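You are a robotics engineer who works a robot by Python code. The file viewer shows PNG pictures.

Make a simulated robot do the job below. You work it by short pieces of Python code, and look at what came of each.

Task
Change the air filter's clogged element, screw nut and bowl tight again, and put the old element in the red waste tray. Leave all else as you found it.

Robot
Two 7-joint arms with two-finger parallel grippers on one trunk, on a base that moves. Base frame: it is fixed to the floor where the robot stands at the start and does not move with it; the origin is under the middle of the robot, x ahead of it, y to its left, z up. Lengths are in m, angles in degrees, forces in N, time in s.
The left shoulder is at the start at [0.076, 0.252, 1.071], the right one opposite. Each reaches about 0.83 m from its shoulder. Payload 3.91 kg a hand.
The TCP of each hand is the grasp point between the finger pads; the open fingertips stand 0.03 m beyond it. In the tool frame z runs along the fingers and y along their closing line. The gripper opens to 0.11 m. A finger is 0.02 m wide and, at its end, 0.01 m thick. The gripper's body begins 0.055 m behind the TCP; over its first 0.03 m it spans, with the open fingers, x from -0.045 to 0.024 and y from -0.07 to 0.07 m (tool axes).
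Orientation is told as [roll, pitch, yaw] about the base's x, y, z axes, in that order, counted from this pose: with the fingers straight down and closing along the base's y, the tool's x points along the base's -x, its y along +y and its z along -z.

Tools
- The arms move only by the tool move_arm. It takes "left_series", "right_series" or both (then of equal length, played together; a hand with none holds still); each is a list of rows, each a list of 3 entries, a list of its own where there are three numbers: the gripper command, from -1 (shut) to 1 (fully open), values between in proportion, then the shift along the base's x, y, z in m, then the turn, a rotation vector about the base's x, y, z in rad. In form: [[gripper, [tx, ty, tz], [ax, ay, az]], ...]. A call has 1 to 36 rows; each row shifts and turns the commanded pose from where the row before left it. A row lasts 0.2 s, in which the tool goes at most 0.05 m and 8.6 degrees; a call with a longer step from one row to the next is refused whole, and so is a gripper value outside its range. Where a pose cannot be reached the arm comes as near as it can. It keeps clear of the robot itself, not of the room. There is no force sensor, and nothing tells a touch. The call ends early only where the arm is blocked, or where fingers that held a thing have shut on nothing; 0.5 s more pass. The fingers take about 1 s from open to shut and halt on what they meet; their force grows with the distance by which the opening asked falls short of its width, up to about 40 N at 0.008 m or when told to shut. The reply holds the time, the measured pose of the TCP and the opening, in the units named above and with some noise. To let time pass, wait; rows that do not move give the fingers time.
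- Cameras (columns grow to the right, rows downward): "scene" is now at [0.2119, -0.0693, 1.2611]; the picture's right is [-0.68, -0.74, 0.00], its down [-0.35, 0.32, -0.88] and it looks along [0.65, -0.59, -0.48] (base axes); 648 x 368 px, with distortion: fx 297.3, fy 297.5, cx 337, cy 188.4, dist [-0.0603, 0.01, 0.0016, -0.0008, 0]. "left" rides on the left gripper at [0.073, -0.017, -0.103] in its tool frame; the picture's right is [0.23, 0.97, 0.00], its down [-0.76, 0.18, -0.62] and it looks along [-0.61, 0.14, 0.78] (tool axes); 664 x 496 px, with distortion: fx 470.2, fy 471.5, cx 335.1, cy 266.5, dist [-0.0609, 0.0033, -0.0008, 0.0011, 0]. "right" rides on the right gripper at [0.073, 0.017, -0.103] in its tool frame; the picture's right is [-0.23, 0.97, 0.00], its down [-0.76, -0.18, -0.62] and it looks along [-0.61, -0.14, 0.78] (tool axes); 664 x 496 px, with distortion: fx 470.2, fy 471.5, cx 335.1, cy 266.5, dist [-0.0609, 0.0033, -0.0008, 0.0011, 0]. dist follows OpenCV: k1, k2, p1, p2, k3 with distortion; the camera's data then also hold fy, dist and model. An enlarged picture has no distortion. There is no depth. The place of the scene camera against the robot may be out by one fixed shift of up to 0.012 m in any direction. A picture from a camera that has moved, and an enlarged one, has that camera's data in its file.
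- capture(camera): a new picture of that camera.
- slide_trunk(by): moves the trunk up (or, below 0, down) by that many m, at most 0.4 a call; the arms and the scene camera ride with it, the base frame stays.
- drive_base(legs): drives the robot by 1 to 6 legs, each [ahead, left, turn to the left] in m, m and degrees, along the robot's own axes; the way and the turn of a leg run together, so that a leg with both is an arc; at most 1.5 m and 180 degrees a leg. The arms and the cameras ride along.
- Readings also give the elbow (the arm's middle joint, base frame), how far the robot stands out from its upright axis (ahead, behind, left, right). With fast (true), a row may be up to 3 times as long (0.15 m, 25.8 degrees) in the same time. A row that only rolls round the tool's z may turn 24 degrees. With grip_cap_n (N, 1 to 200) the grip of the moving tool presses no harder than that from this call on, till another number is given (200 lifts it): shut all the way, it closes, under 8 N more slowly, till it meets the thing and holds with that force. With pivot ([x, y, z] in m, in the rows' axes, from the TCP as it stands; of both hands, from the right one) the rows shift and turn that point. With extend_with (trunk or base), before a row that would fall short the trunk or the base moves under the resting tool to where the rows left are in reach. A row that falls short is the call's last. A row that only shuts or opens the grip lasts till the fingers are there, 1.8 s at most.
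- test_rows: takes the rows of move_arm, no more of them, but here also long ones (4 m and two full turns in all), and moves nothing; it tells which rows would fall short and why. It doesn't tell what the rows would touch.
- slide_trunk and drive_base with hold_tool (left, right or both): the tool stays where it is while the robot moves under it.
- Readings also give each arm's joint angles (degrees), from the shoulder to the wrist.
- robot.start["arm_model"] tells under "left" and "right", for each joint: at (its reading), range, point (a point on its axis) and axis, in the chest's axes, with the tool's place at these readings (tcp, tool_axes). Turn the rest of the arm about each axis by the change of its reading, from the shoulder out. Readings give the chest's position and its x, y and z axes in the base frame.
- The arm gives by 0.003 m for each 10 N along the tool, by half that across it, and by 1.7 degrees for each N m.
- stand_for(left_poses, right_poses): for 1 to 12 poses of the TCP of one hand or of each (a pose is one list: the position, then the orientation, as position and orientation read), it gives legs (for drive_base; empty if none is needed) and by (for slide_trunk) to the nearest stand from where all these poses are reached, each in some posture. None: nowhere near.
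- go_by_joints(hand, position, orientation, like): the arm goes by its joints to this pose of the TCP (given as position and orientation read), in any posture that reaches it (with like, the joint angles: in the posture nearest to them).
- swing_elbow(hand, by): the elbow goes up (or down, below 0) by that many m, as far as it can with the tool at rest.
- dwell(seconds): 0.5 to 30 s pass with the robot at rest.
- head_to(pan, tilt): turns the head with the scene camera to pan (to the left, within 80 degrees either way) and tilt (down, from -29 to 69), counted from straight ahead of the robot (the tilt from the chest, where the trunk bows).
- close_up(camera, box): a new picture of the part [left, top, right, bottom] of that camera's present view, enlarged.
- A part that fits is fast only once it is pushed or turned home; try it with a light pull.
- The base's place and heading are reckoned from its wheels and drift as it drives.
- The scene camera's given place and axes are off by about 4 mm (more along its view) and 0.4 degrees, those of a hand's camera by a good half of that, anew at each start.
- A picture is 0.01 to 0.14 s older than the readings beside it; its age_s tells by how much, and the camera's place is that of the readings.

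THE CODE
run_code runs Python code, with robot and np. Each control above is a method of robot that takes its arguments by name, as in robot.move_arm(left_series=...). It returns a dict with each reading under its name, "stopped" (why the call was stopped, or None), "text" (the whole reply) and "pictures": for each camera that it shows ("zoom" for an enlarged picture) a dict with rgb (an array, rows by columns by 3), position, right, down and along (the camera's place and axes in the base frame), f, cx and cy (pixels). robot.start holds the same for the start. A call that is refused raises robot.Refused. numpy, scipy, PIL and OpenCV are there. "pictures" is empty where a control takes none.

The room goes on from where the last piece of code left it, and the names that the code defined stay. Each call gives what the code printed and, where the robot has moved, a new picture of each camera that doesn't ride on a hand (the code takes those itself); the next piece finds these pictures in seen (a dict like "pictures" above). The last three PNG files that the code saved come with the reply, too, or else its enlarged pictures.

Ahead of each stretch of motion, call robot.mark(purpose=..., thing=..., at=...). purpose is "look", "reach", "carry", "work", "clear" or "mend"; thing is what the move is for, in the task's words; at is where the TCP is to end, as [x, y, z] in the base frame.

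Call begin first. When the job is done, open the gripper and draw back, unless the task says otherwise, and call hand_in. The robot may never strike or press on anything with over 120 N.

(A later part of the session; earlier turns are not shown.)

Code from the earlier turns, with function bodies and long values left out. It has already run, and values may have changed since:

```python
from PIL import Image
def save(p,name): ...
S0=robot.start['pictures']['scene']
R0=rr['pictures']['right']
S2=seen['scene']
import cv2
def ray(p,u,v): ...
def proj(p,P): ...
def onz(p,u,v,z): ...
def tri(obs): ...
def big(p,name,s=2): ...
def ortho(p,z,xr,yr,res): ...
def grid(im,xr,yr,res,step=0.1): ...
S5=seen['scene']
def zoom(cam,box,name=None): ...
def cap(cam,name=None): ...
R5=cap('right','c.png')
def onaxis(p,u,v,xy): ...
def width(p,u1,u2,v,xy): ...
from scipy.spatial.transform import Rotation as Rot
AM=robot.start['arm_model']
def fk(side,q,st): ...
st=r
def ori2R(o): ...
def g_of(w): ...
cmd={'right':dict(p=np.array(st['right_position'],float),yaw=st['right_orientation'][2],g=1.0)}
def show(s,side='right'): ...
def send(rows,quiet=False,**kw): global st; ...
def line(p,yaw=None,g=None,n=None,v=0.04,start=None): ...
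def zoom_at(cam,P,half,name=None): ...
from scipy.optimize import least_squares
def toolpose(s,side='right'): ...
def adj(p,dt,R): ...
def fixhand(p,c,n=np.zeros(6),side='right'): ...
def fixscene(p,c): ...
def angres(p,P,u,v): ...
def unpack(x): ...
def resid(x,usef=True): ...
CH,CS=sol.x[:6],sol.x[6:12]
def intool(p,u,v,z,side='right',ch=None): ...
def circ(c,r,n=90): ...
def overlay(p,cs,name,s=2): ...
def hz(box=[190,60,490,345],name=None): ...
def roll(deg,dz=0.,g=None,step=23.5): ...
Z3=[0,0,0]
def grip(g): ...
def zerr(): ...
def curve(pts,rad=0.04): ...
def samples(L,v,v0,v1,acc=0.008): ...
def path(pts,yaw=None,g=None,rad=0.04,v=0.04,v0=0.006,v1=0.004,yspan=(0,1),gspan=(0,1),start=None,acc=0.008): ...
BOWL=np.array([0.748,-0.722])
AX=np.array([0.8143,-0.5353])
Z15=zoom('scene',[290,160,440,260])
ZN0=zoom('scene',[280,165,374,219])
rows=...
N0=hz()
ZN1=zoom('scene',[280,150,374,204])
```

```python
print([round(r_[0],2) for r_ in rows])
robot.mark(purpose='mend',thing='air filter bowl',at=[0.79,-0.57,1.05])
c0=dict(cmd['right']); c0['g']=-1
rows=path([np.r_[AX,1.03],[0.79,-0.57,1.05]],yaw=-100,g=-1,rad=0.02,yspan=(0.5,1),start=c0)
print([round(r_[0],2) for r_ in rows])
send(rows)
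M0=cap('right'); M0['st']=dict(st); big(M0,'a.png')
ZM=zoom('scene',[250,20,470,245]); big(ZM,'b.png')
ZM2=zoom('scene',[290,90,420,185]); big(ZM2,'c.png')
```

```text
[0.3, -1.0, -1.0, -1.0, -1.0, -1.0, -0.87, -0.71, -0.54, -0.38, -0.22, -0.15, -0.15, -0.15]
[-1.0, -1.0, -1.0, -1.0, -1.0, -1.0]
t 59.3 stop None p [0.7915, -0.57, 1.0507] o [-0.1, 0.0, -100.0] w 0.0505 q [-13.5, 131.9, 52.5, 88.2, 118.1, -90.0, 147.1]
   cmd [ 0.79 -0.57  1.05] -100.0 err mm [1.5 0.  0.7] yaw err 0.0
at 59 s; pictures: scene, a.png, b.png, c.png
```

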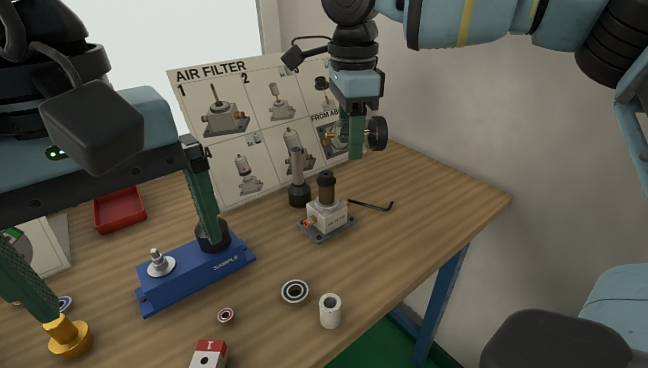

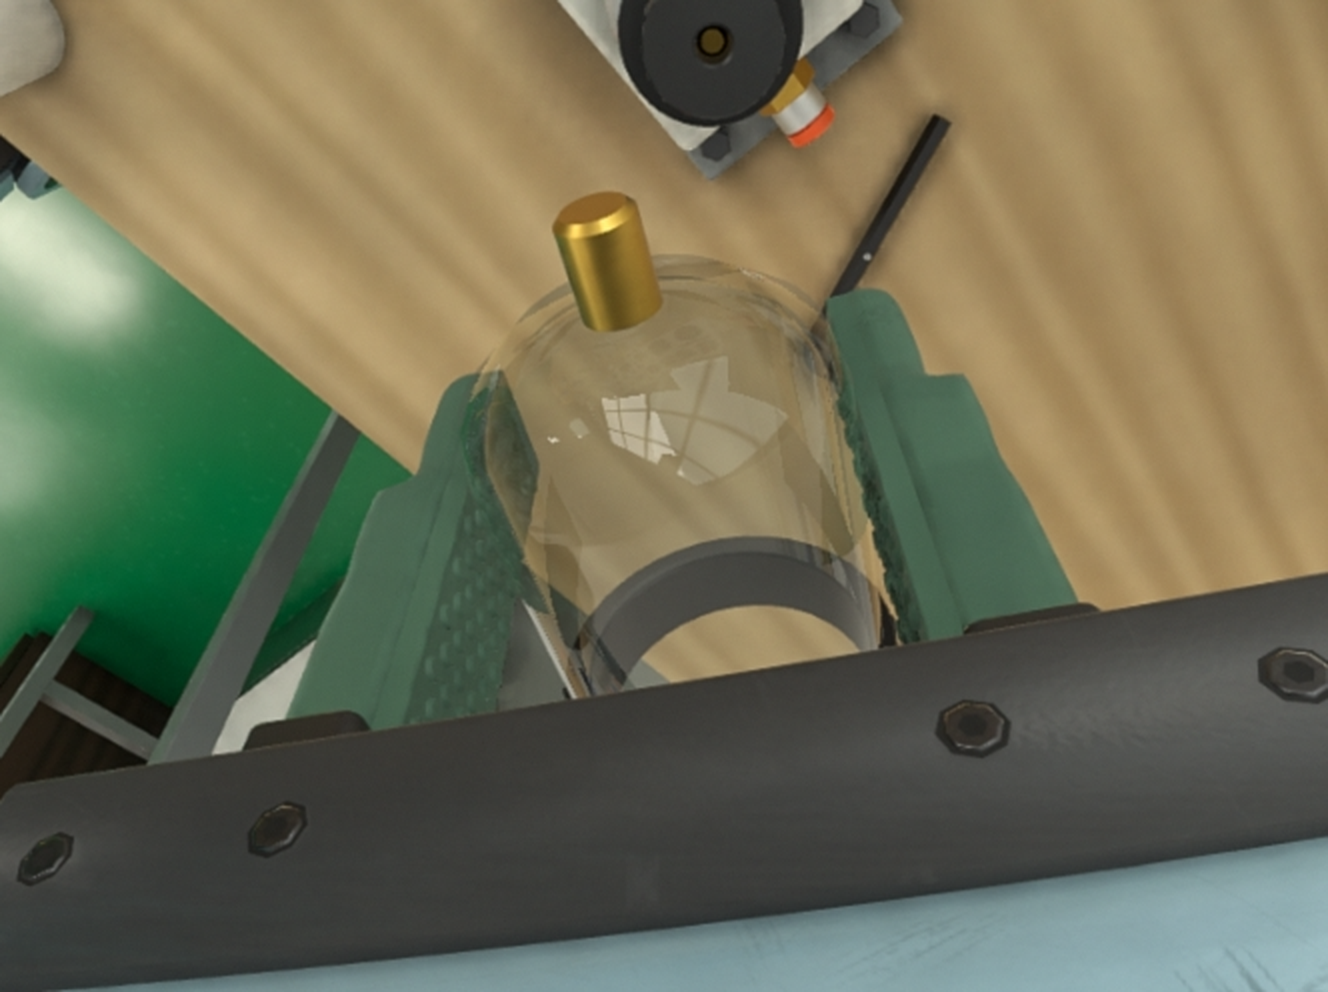

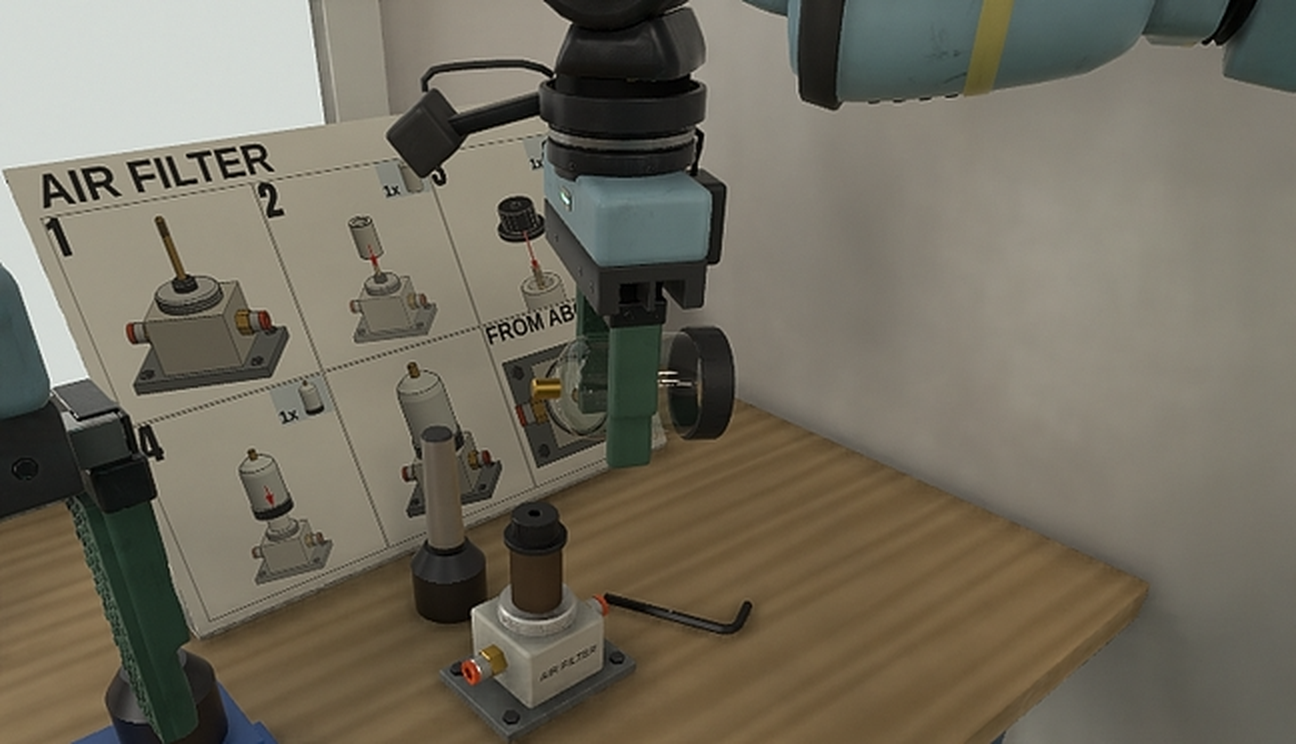

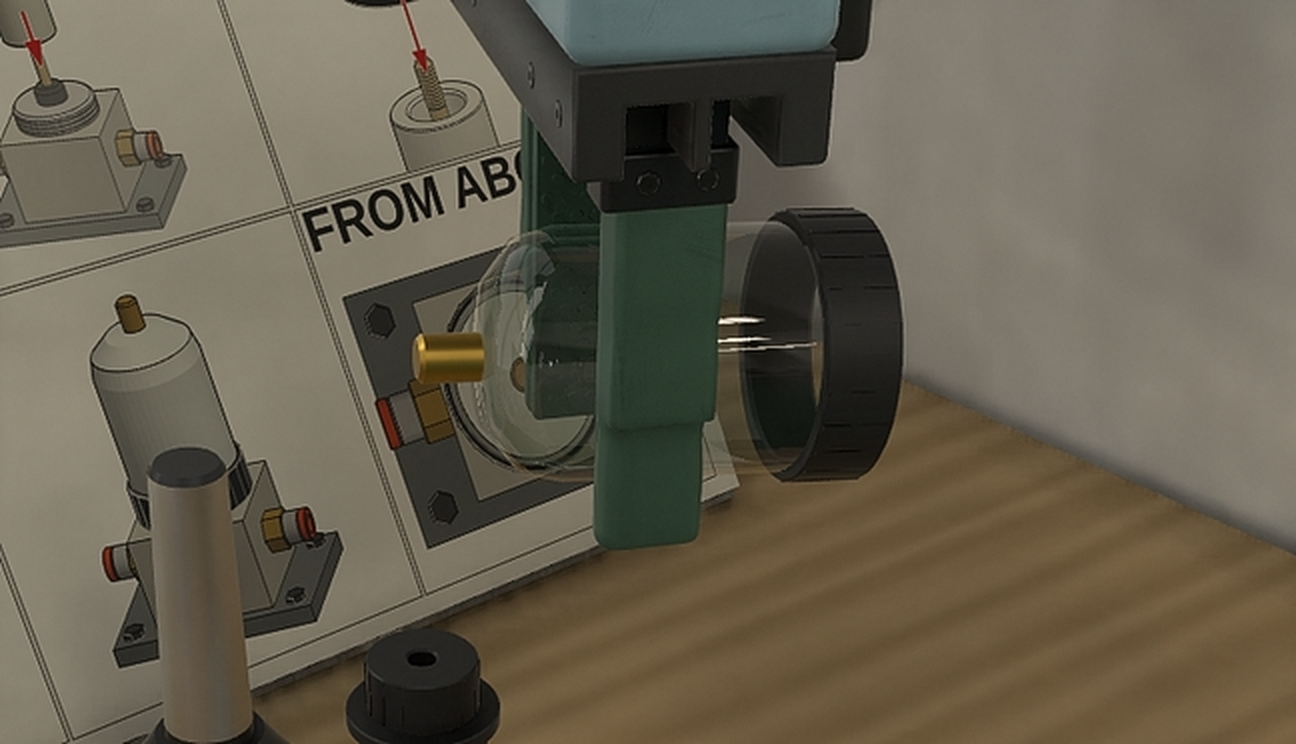

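```python
tM,RtM=toolpose(st)
def ony0(p,u,v):
    o,d=ray(p,u,v); o=RtM.T@(o-tM); d=RtM.T@d; return o-d*o[1]/d[1]
ZM2c=fixscene(ZM2,CS); M0c=fixhand(M0,CH)
X,e=tri([(ZM2c,209,179.5),(M0c,297,104.5)]); print('tip',RtM.T@(X-tM),e)
for n,(u,v) in dict(tip=(418,359),ctop=(782,345),cbot=(858,343)).items(): print(n,ony0(ZM2c,u/2,v/2))
ZMc=fixscene(ZM,CS)
for n,(u,v) in dict(box=(727,215),flange=(706,100),flange2=(541,100),cam=(387,135)).items(): print(n,ony0(ZMc,u/2,v/2))
U=np.array([0.957,0.289,0]);W=np.array([-0.289,0.957,0]);EZ=np.array([0,0,1.])
def uw(p): return np.array([p@U,p@W,p[2]])
def follow(side,q,poses,s=None):
    s=s or st; q=np.array(q,float); out=[]; rng=np.array(AM[side]['range'])
    for p,R in poses:
        q0=q.copy()
        def f(q):
            t,Rt,_=fk(side,q,s); return np.r_[(t-p)*1000,Rot.from_matrix(Rt@R.T).as_rotvec()*300,(q-q0)*0.02]
        so=least_squares(f,np.clip(q,rng[:,0]+.1,rng[:,1]-.1),bounds=(rng[:,0],rng[:,1])); q=so.x
        pts=fk(side,q,s)[2]; out.append((q.copy(),np.linalg.norm(so.fun[:6]),pts[3],pts[5]))
    return out
from scipy.spatial.transform import Slerp
def levelR(az,tilt=0):
    z=np.array([np.cos(np.radians(az)),np.sin(np.radians(az)),0]); x=EZ; y=np.cross(z,x)
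    return np.stack([x,y,z],1)@Rot.from_euler('y',tilt,degrees=True).as_matrix()
PB=0.49*U-0.89*W+0.906*EZ; print(PB)
for az in (40,55,70):
    Rg=levelR(az); sl=Slerp([0,1],Rot.from_matrix([RtM,Rg]))
    poses=[(tM+(PB+0.07*EZ-tM)*f,sl(f).as_matrix()) for f in np.linspace(0,1,11)[1:]]+[(PB,Rg)]
    print('az',az,np.degrees(Rot.from_matrix(Rg@RtM.T).magnitude()))
    for q,e,el,wr in follow('right',st['right_joint angles'],poses)[::2]: print(np.round(q),round(e,1),uw(el),uw(wr))
    print(robot.test_rows(right_series=[[-1,(PB+0.07*EZ-tM).tolist(),Rot.from_matrix(Rg@RtM.T).as_rotvec().tolist()],[-1,[0,0,-0.07],Z3]])['text'])
```

```text
tip [0.0397 0.     0.0002] [2.1469721446485923e-05, 2.146972144653606e-05]
tip [0.0397 0.     0.0002]
ctop [-0.038   0.      0.0047]
cbot [-0.0549 -0.      0.0059]
box [-0.0522  0.     -0.077 ]
flange [-0.0377  0.     -0.1255]
flange2 [ 0.034   0.     -0.1278]
cam [ 0.0978  0.     -0.117 ]
[ 0.7261 -0.7101  0.906 ]
az 40 96.75010974201899
[-11. 123.  53.  95. 116. -83. 151.] 0.0 [ 0.2829 -0.9393  1.2069] [ 0.5601 -0.8059  1.2308]
[ -8. 105.  53. 107. 109. -71. 156.] 0.0 [ 0.2164 -0.9888  1.1453] [ 0.4935 -0.8632  1.197 ]
[ -7.  87.  54. 117. 103. -60. 157.] 0.0 [ 0.1491 -1.0079  1.065 ] [ 0.4301 -0.9095  1.1463]
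[ -7.  69.  53. 122. 101. -48. 153.] 0.0 [ 0.0866 -0.9942  0.9854] [ 0.3748 -0.9424  1.0829]
[ -3.  52.  49. 124. 105. -38. 142.] 0.0 [ 0.0418 -0.9509  0.9062] [ 0.3314 -0.9605  1.0122]
[  4.  34.  41. 118. 112. -40. 120.] 0.0 [ 0.0298 -0.878   0.8262] [ 0.3152 -0.9642  0.9061]
every row is in reach
az 55 92.70626078838683
[-12. 124.  53.  94. 117. -84. 149.] 0.0 [ 0.2846 -0.9387  1.2061] [ 0.5634 -0.8086  1.2308]
[-10. 106.  54. 104. 114. -73. 149.] 0.0 [ 0.2214 -0.987   1.1468] [ 0.5037 -0.8729  1.1974]
[ -9.  89.  55. 111. 114. -62. 146.] 0.0 [ 0.1576 -1.0074  1.0747] [ 0.4469 -0.928   1.1472]
[ -8.  74.  52. 114. 119. -53. 136.] 0.0 [ 0.1002 -1.0002  1.0039] [ 0.3968 -0.9706  1.0841]
[ -1.  58.  47. 114. 128. -49. 123.] 0.0 [ 0.0617 -0.9674  0.9263] [ 0.3563 -0.9986  1.0129]
[  5.  43.  38. 108. 131. -52. 107.] 0.0 [ 0.0498 -0.9163  0.8553] [ 0.3405 -1.0069  0.9061]
every row is in reach
az 70 90.44395563410242
[-12. 124.  53.  93. 118. -85. 147.] 0.0 [ 0.2866 -0.9378  1.2056] [ 0.5669 -0.8109  1.2309]
[-11. 108.  55. 101. 119. -75. 143.] 0.0 [ 0.2282 -0.9844  1.1492] [ 0.515  -0.8812  1.1976]
[-12.  92.  55. 105. 124. -66. 135.] 0.0 [ 0.1703 -1.0058  1.0871] [ 0.4665 -0.9434  1.1477]
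[-11.  80.  52. 106. 135. -59. 121.] 0.0 [ 0.1202 -1.0059  1.0315] [ 0.4239 -0.9938  1.0846]
[ -5.  68.  44. 104. 148. -58. 106.] 0.0 [ 0.0861 -0.9905  0.9728] [ 0.3896 -1.0295  1.0132]
[  4.  58.  30.  97. 151. -63.  92.] 0.0 [ 0.0774 -0.9636  0.9124] [ 0.376  -1.0415  0.9061]
every row is in reach
at 59 s; pictures: scene
```

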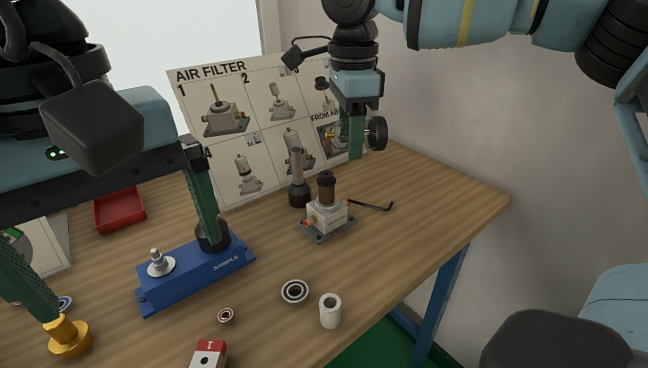

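```python
def ring(c,a,r,n=90):
    a=np.array(a)/np.linalg.norm(a); e1=np.cross(a,[0,1,0]); e1/=np.linalg.norm(e1); e2=np.cross(a,e1); t=np.linspace(0,2*np.pi,n,endpoint=False)
    return np.array(c)+r*(np.outer(np.cos(t),e1)+np.outer(np.sin(t),e2))
def draw(p,sets,name,s=2):
    im=np.array(Image.fromarray(p['rgb']).resize((p['rgb'].shape[1]*s,p['rgb'].shape[0]*s),Image.LANCZOS))
    cols=[(255,0,0),(0,255,0),(0,255,255),(255,0,255),(255,255,0),(80,120,255)]
    for i,P in enumerate(sets):
        for u,v in proj(p,P): cv2.circle(im,(int(round(u*s)),int(round(v*s))),1,cols[i%6],-1)
    Image.fromarray(im).save(name)
tip=np.array([0.0397,0,0.0002]); upv=np.array([0.998,0,-0.06]); upv/=np.linalg.norm(upv)
sets=[ring(tip-upv*d,upv,r_)@RtM.T+tM for d,r_ in [(0,0.004),(0.0785,0.028),(0.0945,0.028),(0.0945,0.0235)]]
draw(ZM2c,sets,'a.png'); draw(M0c,sets,'b.png')
def ik_el(side,q0,p,R,ez,s=None):
    s=s or st; rng=np.array(AM[side]['range'])
    def f(q):
        t,Rt,pts=fk(side,q,s); return np.r_[(t-p)*1000,Rot.from_matrix(Rt@R.T).as_rotvec()*300,(pts[3][2]-ez)*100]
    so=least_squares(f,np.clip(q0,rng[:,0]+.1,rng[:,1]-.1),bounds=(rng[:,0],rng[:,1])); pts=fk(side,so.x,s)[2]
    return so.x,np.linalg.norm(so.fun[:6]),pts[3],pts[5]
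PB=0.485*U-0.87*W+0.906*EZ
for az in (40,55,70):
    Rg=levelR(az,3.4); print('az',az,Rg@upv)
    q=np.array([5,43,38,108,131,-52,107.])
    for ez in (0.9,1.0,1.05,1.1,1.15):
        q,e,el,wr=ik_el('right',q,PB,Rg,ez); print(np.round(q),round(e,1),uw(el),uw(wr))
print('side table',[uw(onz(S2,u,v,z)) for z in (0.78,0.85) for u,v in [(334,233),(329,193)]])
print('side corner',tri([(S0,529,229),(S2,334,233)]))
print('wall foot',uw(onz(S2,290,355,0)),uw(onz(S0,440,333,0)))
```

```text
az 40 [-0.0912 -0.0766  0.9929]
[-12.  47.  36. 121. 151. -21.  87.] 0.0 [ 0.0022 -0.9308  0.9   ] [ 0.3105 -0.9441  0.8948]
[-16.  51.  36. 121. 164. -19.  75.] 1.0 [ 0.0027 -0.9436  0.9205] [ 0.3104 -0.9444  0.8958]
[-16.  51.  36. 121. 164. -19.  75.] 1.7 [ 0.0027 -0.944   0.9214] [ 0.3103 -0.9445  0.8965]
[-16.  51.  36. 121. 164. -19.  76.] 2.3 [ 0.0026 -0.9445  0.9222] [ 0.3102 -0.9446  0.8971]
[-16.  51.  36. 121. 164. -19.  76.] 3.0 [ 0.0026 -0.9449  0.9231] [ 0.3102 -0.9447  0.8978]
az 55 [-0.0683 -0.0976  0.9929]
[ -6.  51.  35. 111. 151. -42.  89.] 0.0 [ 0.0302 -0.9431  0.9   ] [ 0.3357 -0.9867  0.8948]
[-13.  57.  35. 111. 164. -39.  79.] 0.8 [ 0.0304 -0.9614  0.9329] [ 0.3357 -0.9868  0.8955]
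[-13.  57.  35. 111. 164. -39.  79.] 1.3 [ 0.0303 -0.9617  0.9336] [ 0.3356 -0.9868  0.8961]
[-13.  57.  35. 111. 164. -39.  79.] 1.9 [ 0.0302 -0.962   0.9342] [ 0.3356 -0.9869  0.8966]
[-13.  57.  35. 111. 164. -39.  79.] 2.5 [ 0.0302 -0.9623  0.9349] [ 0.3355 -0.9869  0.8972]
az 70 [-0.0407 -0.1119  0.9929]
[  4.  55.  29. 100. 152. -61.  90.] 0.0 [ 0.0698 -0.9548  0.9   ] [ 0.3712 -1.0212  0.8948]
[ -4.  62.  28. 100. 164. -57.  81.] 0.6 [ 0.0692 -0.9754  0.94  ] [ 0.3711 -1.0213  0.8954]
[ -4.  62.  28. 100. 164. -57.  81.] 1.1 [ 0.0691 -0.9756  0.9405] [ 0.3711 -1.0213  0.8958]
[ -4.  62.  29. 100. 164. -57.  81.] 1.6 [ 0.0691 -0.9759  0.941 ] [ 0.371  -1.0214  0.8963]
[ -5.  63.  29. 100. 164. -57.  81.] 2.1 [ 0.069  -0.9761  0.9416] [ 0.371  -1.0214  0.8968]
side table [array([ 0.0602, -0.9754,  0.78  ]), array([ 0.0564, -1.3068,  0.78  ]), array([ 0.0689, -0.8572,  0.85  ]), array([ 0.0656, -1.1416,  0.85  ])]
side corner (array([ 0.333 , -0.8901,  0.792 ]), [0.003663043665246583, 0.003663043665246608])
wall foot [ 0.2615 -1.1639  0.    ] [ 0.2172 -1.1427  0.    ]
at 59 s; pictures: a.png, b.png
```

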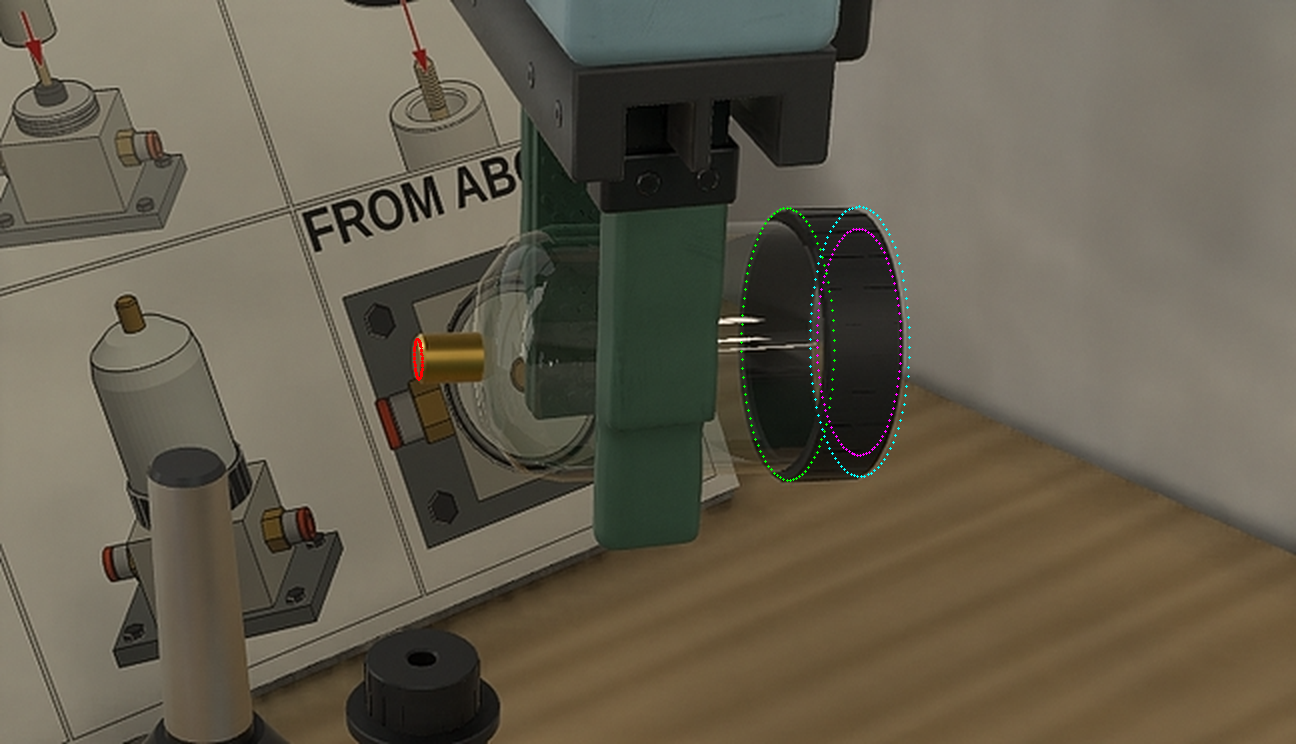

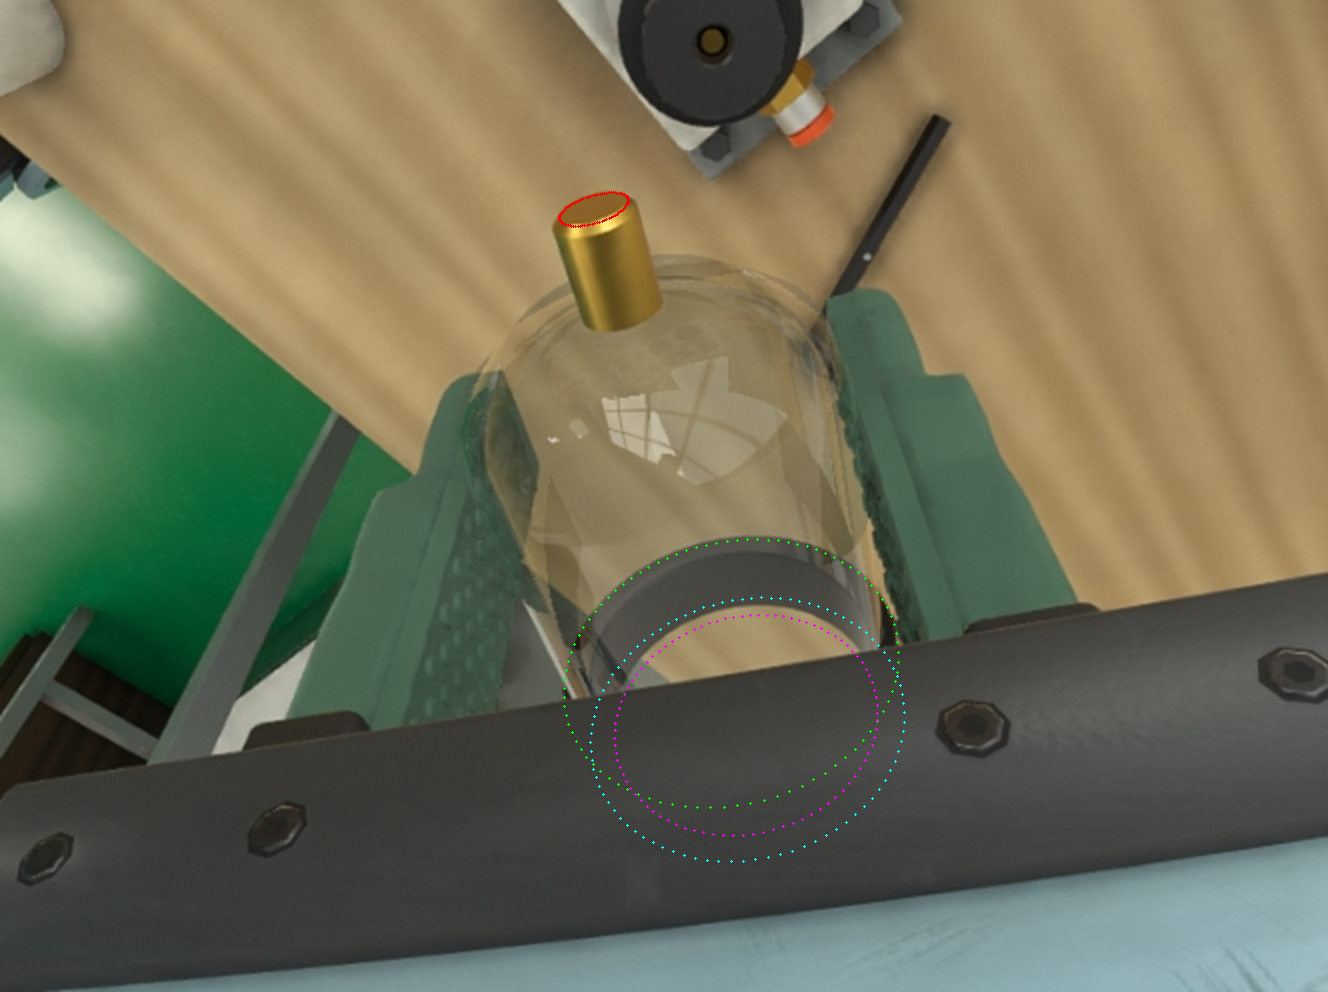

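```python
for az,w_,u_ in ((70,-0.86,0.49),(80,-0.86,0.49),(80,-0.85,0.50),(90,-0.85,0.49)):
    PB=u_*U+w_*W+0.906*EZ
    Rg=levelR(az,-4); sl=Slerp([0,1],Rot.from_matrix([RtM,Rg]))
    poses=[(tM+(PB+0.05*EZ-tM)*f,sl(f).as_matrix()) for f in np.linspace(0,1,11)[1:]]+[(PB,Rg)]
    print('az',az,Rg@upv)
    for q,e,el,wr in follow('right',st['right_joint angles'],poses)[4::2]: print(np.round(q),round(e,1),uw(el),uw(wr))
    q,e,el,wr=ik_el('right',q,PB,Rg,1.0); print(' high',np.round(q),round(e,1),uw(el))
    print(robot.test_rows(right_series=[[-1,(PB+0.05*EZ-tM).tolist(),Rot.from_matrix(Rg@RtM.T).as_rotvec().tolist()],[-1,[0,0,-0.05],Z3]])['text'])
Z15c=fixscene(Z15,CS)
print('key',[uw(onz(Z15c,u/2,v/2,0.855)) for u,v in [(522,295),(805,370),(850,310)]])
print('corner',uw(onz(ZMc,1148/2,582/2,0.852)))
big(S5,'a.png')
```

```text
az 70 [0.0033 0.0092 1.    ]
[-13.  94.  55. 108. 122. -64. 138.] 0.0 [ 0.1755 -1.0049  1.0912] [ 0.4691 -0.9244  1.1423]
[-13.  81.  51. 110. 131. -56. 124.] 0.0 [ 0.1231 -1.0065  1.0355] [ 0.4264 -0.9691  1.0788]
[ -7.  68.  43. 109. 143. -54. 108.] 0.0 [ 0.084  -0.991   0.9754] [ 0.3908 -1.0007  1.0069]
[  1.  59.  31. 104. 147. -57.  95.] 0.0 [ 0.0708 -0.9665  0.9205] [ 0.3762 -1.0111  0.9193]
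 high [-13.  69.  33. 104. 164. -52.  82.] 0.2 [ 0.0738 -0.9899  0.9775]
every row is in reach
az 80 [0.0017 0.0096 1.    ]
[-15.  96.  55. 104. 127. -67. 131.] 0.0 [ 0.1856 -1.0028  1.0989] [ 0.483  -0.9324  1.1423]
[-16.  85.  52. 105. 140. -61. 115.] 0.0 [ 0.14   -1.0079  1.0539] [ 0.4464 -0.981   1.0789]
[-13.  77.  43. 102. 156. -61.  96.] 0.0 [ 0.1083 -1.0031  1.0162] [ 0.4165 -1.0164  1.007 ]
[ -2.  72.  23.  96. 164. -64.  81.] 0.0 [ 0.1035 -0.9945  0.9795] [ 0.4043 -1.0285  0.9193]
 high [ -2.  72.  23.  96. 164. -64.  81.] 0.2 [ 0.1035 -0.9946  0.9797]
every row is in reach
az 80 [0.0017 0.0096 1.    ]
[-16.  97.  56. 104. 128. -66. 132.] 0.0 [ 0.191  -1.0015  1.1028] [ 0.488  -0.9274  1.1423]
[-18.  87.  53. 104. 141. -59. 115.] 0.0 [ 0.1472 -1.0079  1.0604] [ 0.4534 -0.974   1.0789]
[-16.  80.  43. 102. 159. -58.  94.] 0.0 [ 0.1176 -1.0055  1.0284] [ 0.4255 -1.0074  1.007 ]
[  3.  73.  19.  97. 164. -62.  81.] 0.0 [ 0.1123 -0.9949  0.9785] [ 0.4143 -1.0186  0.9193]
 high [  2.  73.  19.  97. 164. -62.  81.] 0.2 [ 0.1123 -0.995   0.9788]
every row is in reach
az 90 [0.     0.0098 1.    ]
[-17.  99.  56. 101. 132. -70. 126.] 0.0 [ 0.1982 -0.9997  1.1071] [ 0.4977 -0.9339  1.1422]
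[-21.  90.  54. 100. 146. -66. 108.] 0.0 [ 0.1603 -1.0072  1.0708] [ 0.4679 -0.983   1.0788]
[-12.  84.  37.  97. 164. -68.  89.] 0.0 [ 0.138  -1.0073  1.0433] [ 0.4443 -1.0187  1.0069]
[ 15.  73.   8.  91. 161. -75.  83.] 0.0 [ 0.133  -0.9931  0.9707] [ 0.435  -1.0308  0.9193]
 high [ 14.  75.   7.  91. 164. -74.  80.] 0.2 [ 0.1348 -0.9966  0.9825]
every row is in reach
key [array([ 0.6529, -0.83  ,  0.855 ]), array([ 0.5755, -0.8686,  0.855 ]), array([ 0.5861, -0.8996,  0.855 ])]
corner [ 0.4269 -1.1393  0.852 ]
at 59 s; pictures: scene, a.png
```

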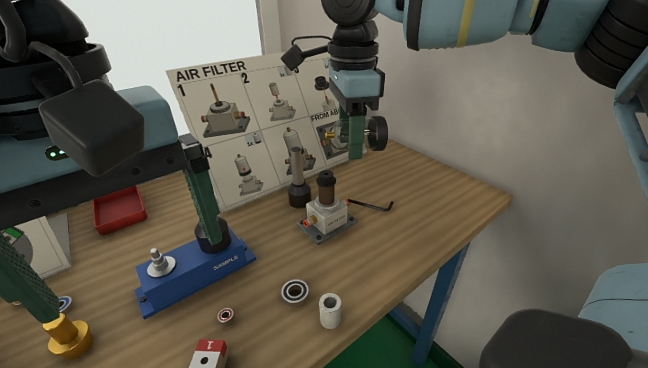

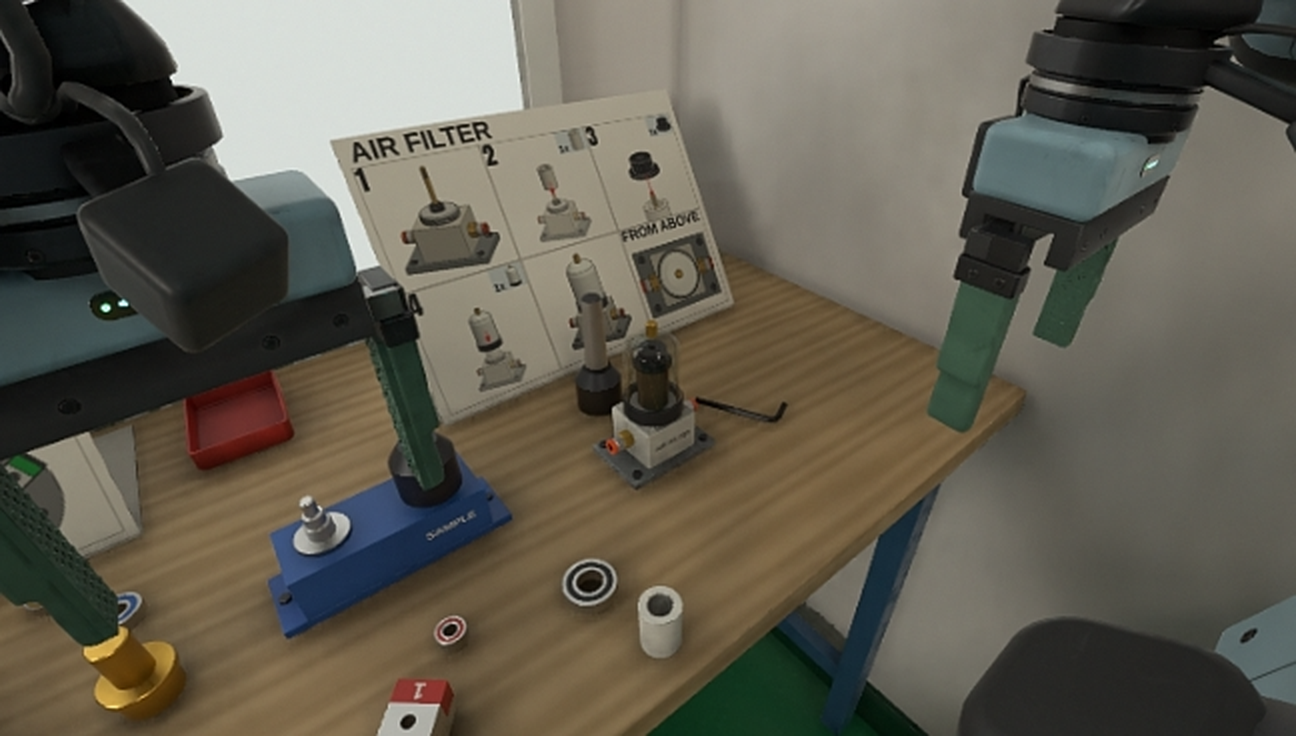

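```python
def downR(yaw): return ori2R([0,0,yaw])
cmd['right']['R']=downR(cmd['right']['yaw'])
cmd['left']=dict(p=np.array(st['left_position'],float),yaw=16.8,R=downR(16.8),g=1.0)
class Plan:
    """rows with their own running pose and grip"""
    def __init__(s,side='right'): s.side=side; s.c=dict(cmd[side]); s.rows=[]
    def add(s,rows):
        for g,t,a in rows:
            s.c['p']=s.c['p']+np.array(t); s.c['R']=Rot.from_rotvec(a).as_matrix()@s.c['R']; s.c['yaw']+=np.degrees(a[2]); s.c['g']=g
        s.rows+=rows; return s
    def grip(s,g): return s.add(grip(g))
    def roll(s,deg,dz=0.,step=23.5,dxy=(0,0)):
        rows=roll(deg,dz,s.c['g'],step)
        for r_ in rows: r_[1][0]=dxy[0]/len(rows); r_[1][1]=dxy[1]/len(rows)
        return s.add(rows)
    def line(s,p,yaw=None,g=None,**k): return s.add(line(p,yaw,g,start=s.c,**k))
    def by(s,d,**k): return s.line(s.c['p']+np.array(d),**k)
    def path(s,pts,**k): return s.add(path(pts,start=s.c,**k))
    def pathR(s,pts,R,g=None,rad=0.04,v=0.04,v0=0.006,v1=0.004,rspan=(0,1),gspan=(0,1),yaw=None,n=None):
        c=s.c; g=c['g'] if g is None else g; rv=Rot.from_matrix(R@c['R'].T).as_rotvec()
        out,sa=curve([c['p']]+list(pts),rad); ss,tt=samples(sa[-1],v,v0,v1)
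        n=n or int(np.ceil(max(tt[-1],np.degrees(np.linalg.norm(rv))/8.4/(rspan[1]-rspan[0]))))
        f=np.arange(n+1)/n; sk=np.interp(f*tt[-1],tt,ss); P=np.stack([np.interp(sk,sa,out[:,i]) for i in range(3)],1)
        Y=np.interp(f,rspan,[0,1]); G=np.interp(f,gspan,[c['g'],g])
        s.add([[float(G[i+1]),(P[i+1]-P[i]).tolist(),(rv*(Y[i+1]-Y[i])).tolist()] for i in range(n)])
        if yaw is not None: s.c['yaw']=yaw
        return s
    def test(s): print(len(s.rows),'rows; grip',[round(r_[0],2) for r_ in s.rows]); print(robot.test_rows(**{s.side+'_series':s.rows})['text']); return s
    def go(s,other=None,**kw):
        global st
        ps=[s]+([other] if other else []); n=max(len(p.rows) for p in ps)
        for p in ps: p.add([[p.c['g'],[0,0,0],[0,0,0]]]*(n-len(p.rows)))
        st=robot.move_arm(**{p.side+'_series':p.rows for p in ps},**kw)
        for p in ps:
            cmd[p.side]=c=dict(p.c); show(st,p.side); t,Rt=toolpose(st,p.side)
            print('   cmd',c['p'],round(c['yaw'],1),'err mm',(t-c['p'])*1000,'rot err',np.round(np.degrees(Rot.from_matrix(Rt@c['R'].T).as_rotvec()),2),'elbow',uw(np.array(st[p.side+'_elbow'])))
        if st['stopped']: print(st['text'])
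        return st
PB=0.49*U-0.858*W+0.906*EZ; Rg=levelR(77,-5); print(PB)
robot.mark(purpose='mend',thing='air filter bowl',at=PB.tolist())
Plan().pathR([PB+0.12*EZ,PB+0.06*EZ],Rg,rad=0.05).go()
big(cap('scene'),'a.png'); M1=cap('right','b.png')
```

```text
[ 0.7169 -0.6795  0.906 ]
t 61.8 stop None p [0.718, -0.6786, 0.9665] o [0.5, 85.2, -102.3] w 0.0505 q [-0.1, 66.8, 35.9, 102.9, 152.7, -62.3, 99.2]
   cmd [ 0.7169 -0.6795  0.966 ] -102.4 err mm [1.108 0.896 0.5  ] rot err [ 0.19 -0.09  0.2 ] elbow [ 0.0886 -0.9905  0.9589]
at 62 s; pictures: scene, a.png, b.png
```

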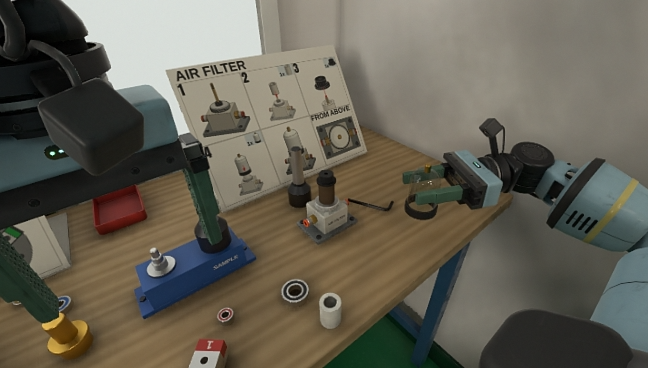

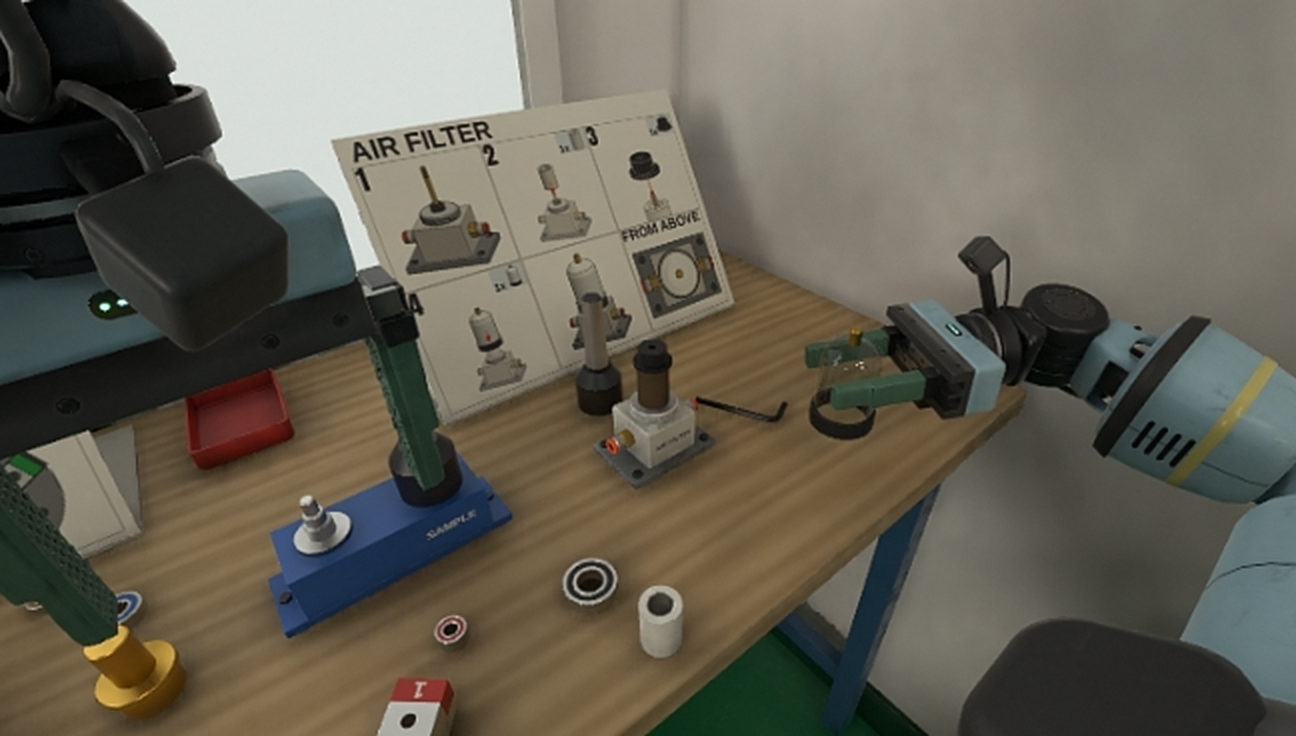

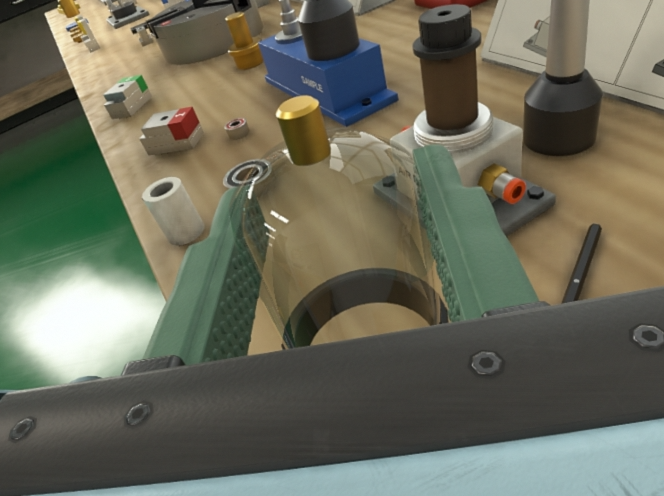

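```python
f1=onz(R0,135,4,0); f2=onz(R0,70,58,0); print('feet',uw(f1),uw(f2))
print('leg top',uw(onaxis(S2,343,241,f1[:2])),uw(onaxis(S0,541,240,f1[:2])))
print('M0 feet',uw(onz(M0c,347/2,418/2,0)),uw(onz(M0c,87/2,610/2,0)))
Rg2=levelR(86,-5); PB=0.495*U-0.855*W+0.906*EZ
sl=Slerp([0,1],Rot.from_matrix([Rg,Rg2])); p0=cmd['right']['p']
for q,e,el,wr in follow('right',st['right_joint angles'],[(p0+(PB-p0)*f,sl(f).as_matrix()) for f in (0.33,0.66,1)]): print(np.round(q),round(e,1),uw(el),uw(wr))
big(zoom('scene',[390,105,648,265]),'a.png')
```

```text
feet [ 0.0462 -0.888   0.    ] [ 0.0499 -1.1145 -0.    ]
leg top [ 0.0404 -0.8874  0.8039] [ 0.0361 -0.8861  0.8018]
M0 feet [-0.1704 -0.9623  0.    ] [-0.8299 -0.9071  0.    ]
[  3.  68.  30. 100. 154. -65.  95.] 0.0 [ 0.0996 -0.9883  0.959 ] [ 0.406  -1.0253  0.9628]
[  7.  68.  23.  97. 155. -68.  91.] 0.0 [ 0.1108 -0.9887  0.9574] [ 0.4165 -1.0285  0.943 ]
[ 14.  68.  15.  93. 155. -72.  88.] 0.0 [ 0.1234 -0.9871  0.9513] [ 0.4275 -1.0313  0.9226]
at 62 s; pictures: a.png
```

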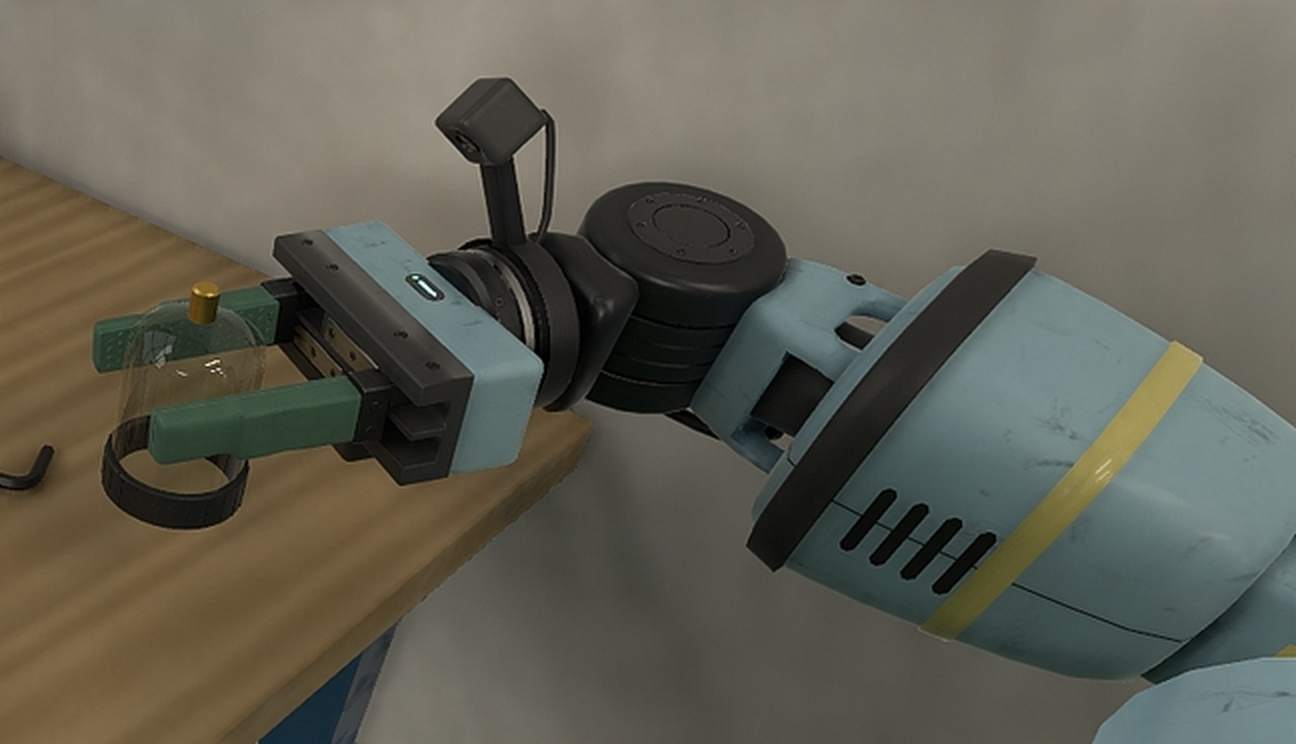

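```python
robot.mark(purpose='mend',thing='air filter bowl',at=PB.tolist())
Plan().pathR([PB+0.012*EZ],Rg2,v=0.015,rspan=(0,0.8)).go()
if st['right_elbow'][2]>0.915 and abs(zerr())<1.5:
    Plan().line(PB-0.0008*EZ,n=4).go()
M2=cap('right','b.png'); M2['st']=dict(st)
big(zoom('scene',[375,135,595,275]),'a.png')
```

```text
t 63.2 stop None p [0.7224, -0.6751, 0.919] o [0.0, 85.0, -94.2] w 0.0505 q [17.8, 63.5, 18.1, 93.1, 148.2, -74.6, 95.2]
   cmd [ 0.7208 -0.6752  0.918 ] -93.4 err mm [1.59 0.08 1.  ] rot err [ 0.   0.  -0.2] elbow [ 0.1264 -0.9771  0.9319]
t 64.5 stop None p [0.724, -0.6751, 0.9052] o [-0.2, 84.8, -94.4] w 0.0505 q [20.0, 60.0, 17.9, 92.0, 144.3, -76.6, 96.3]
   cmd [ 0.7208 -0.6752  0.9052] -93.4 err mm [ 3.19  0.08 -0.  ] rot err [-0.2   0.03 -0.2 ] elbow [ 0.1276 -0.9652  0.9109]
at 64 s; pictures: scene, b.png, a.png
```

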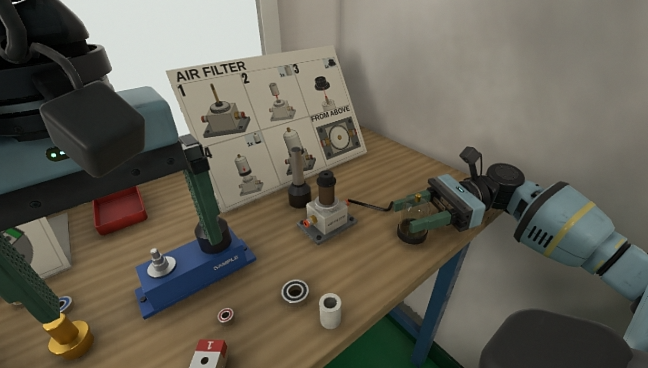

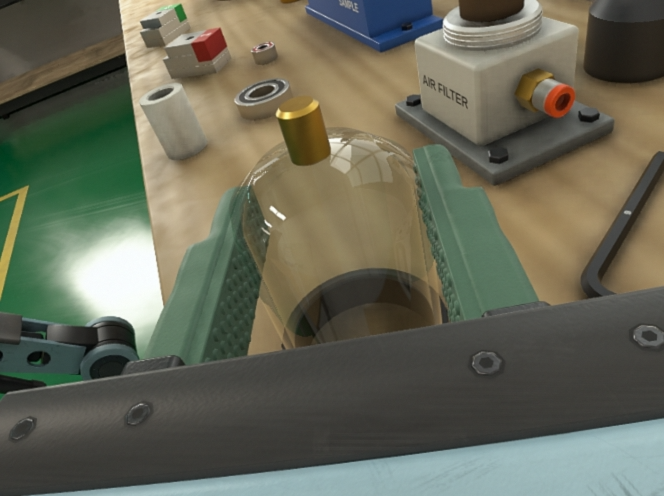

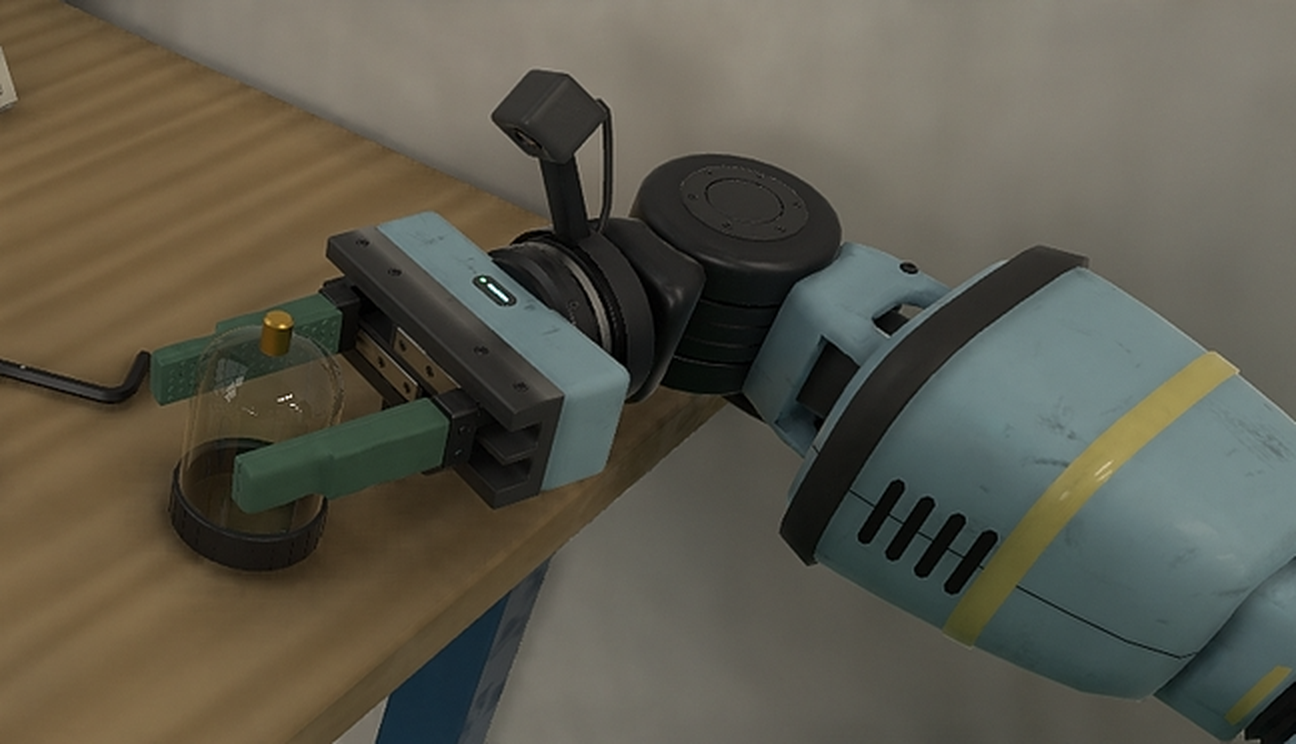

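```python
Plan().by([0,0,-0.001],n=1).grip(0.45).go()
M3=cap('right','b.png'); M3['st']=dict(st)
ZM3=zoom('scene',[375,170,485,255]); big(ZM3,'a.png')
```

```text
t 65.3 stop None p [0.7237, -0.6738, 0.9051] o [-0.2, 84.9, -94.1] w 0.0795 q [20.4, 60.1, 17.5, 91.7, 144.4, -77.0, 96.1]
   cmd [ 0.7208 -0.6752  0.9042] -93.4 err mm [2.89 1.38 0.9 ] rot err [-0.1   0.02  0.1 ] elbow [ 0.1283 -0.9719  0.911 ]
at 65 s; pictures: scene, b.png, a.png
```

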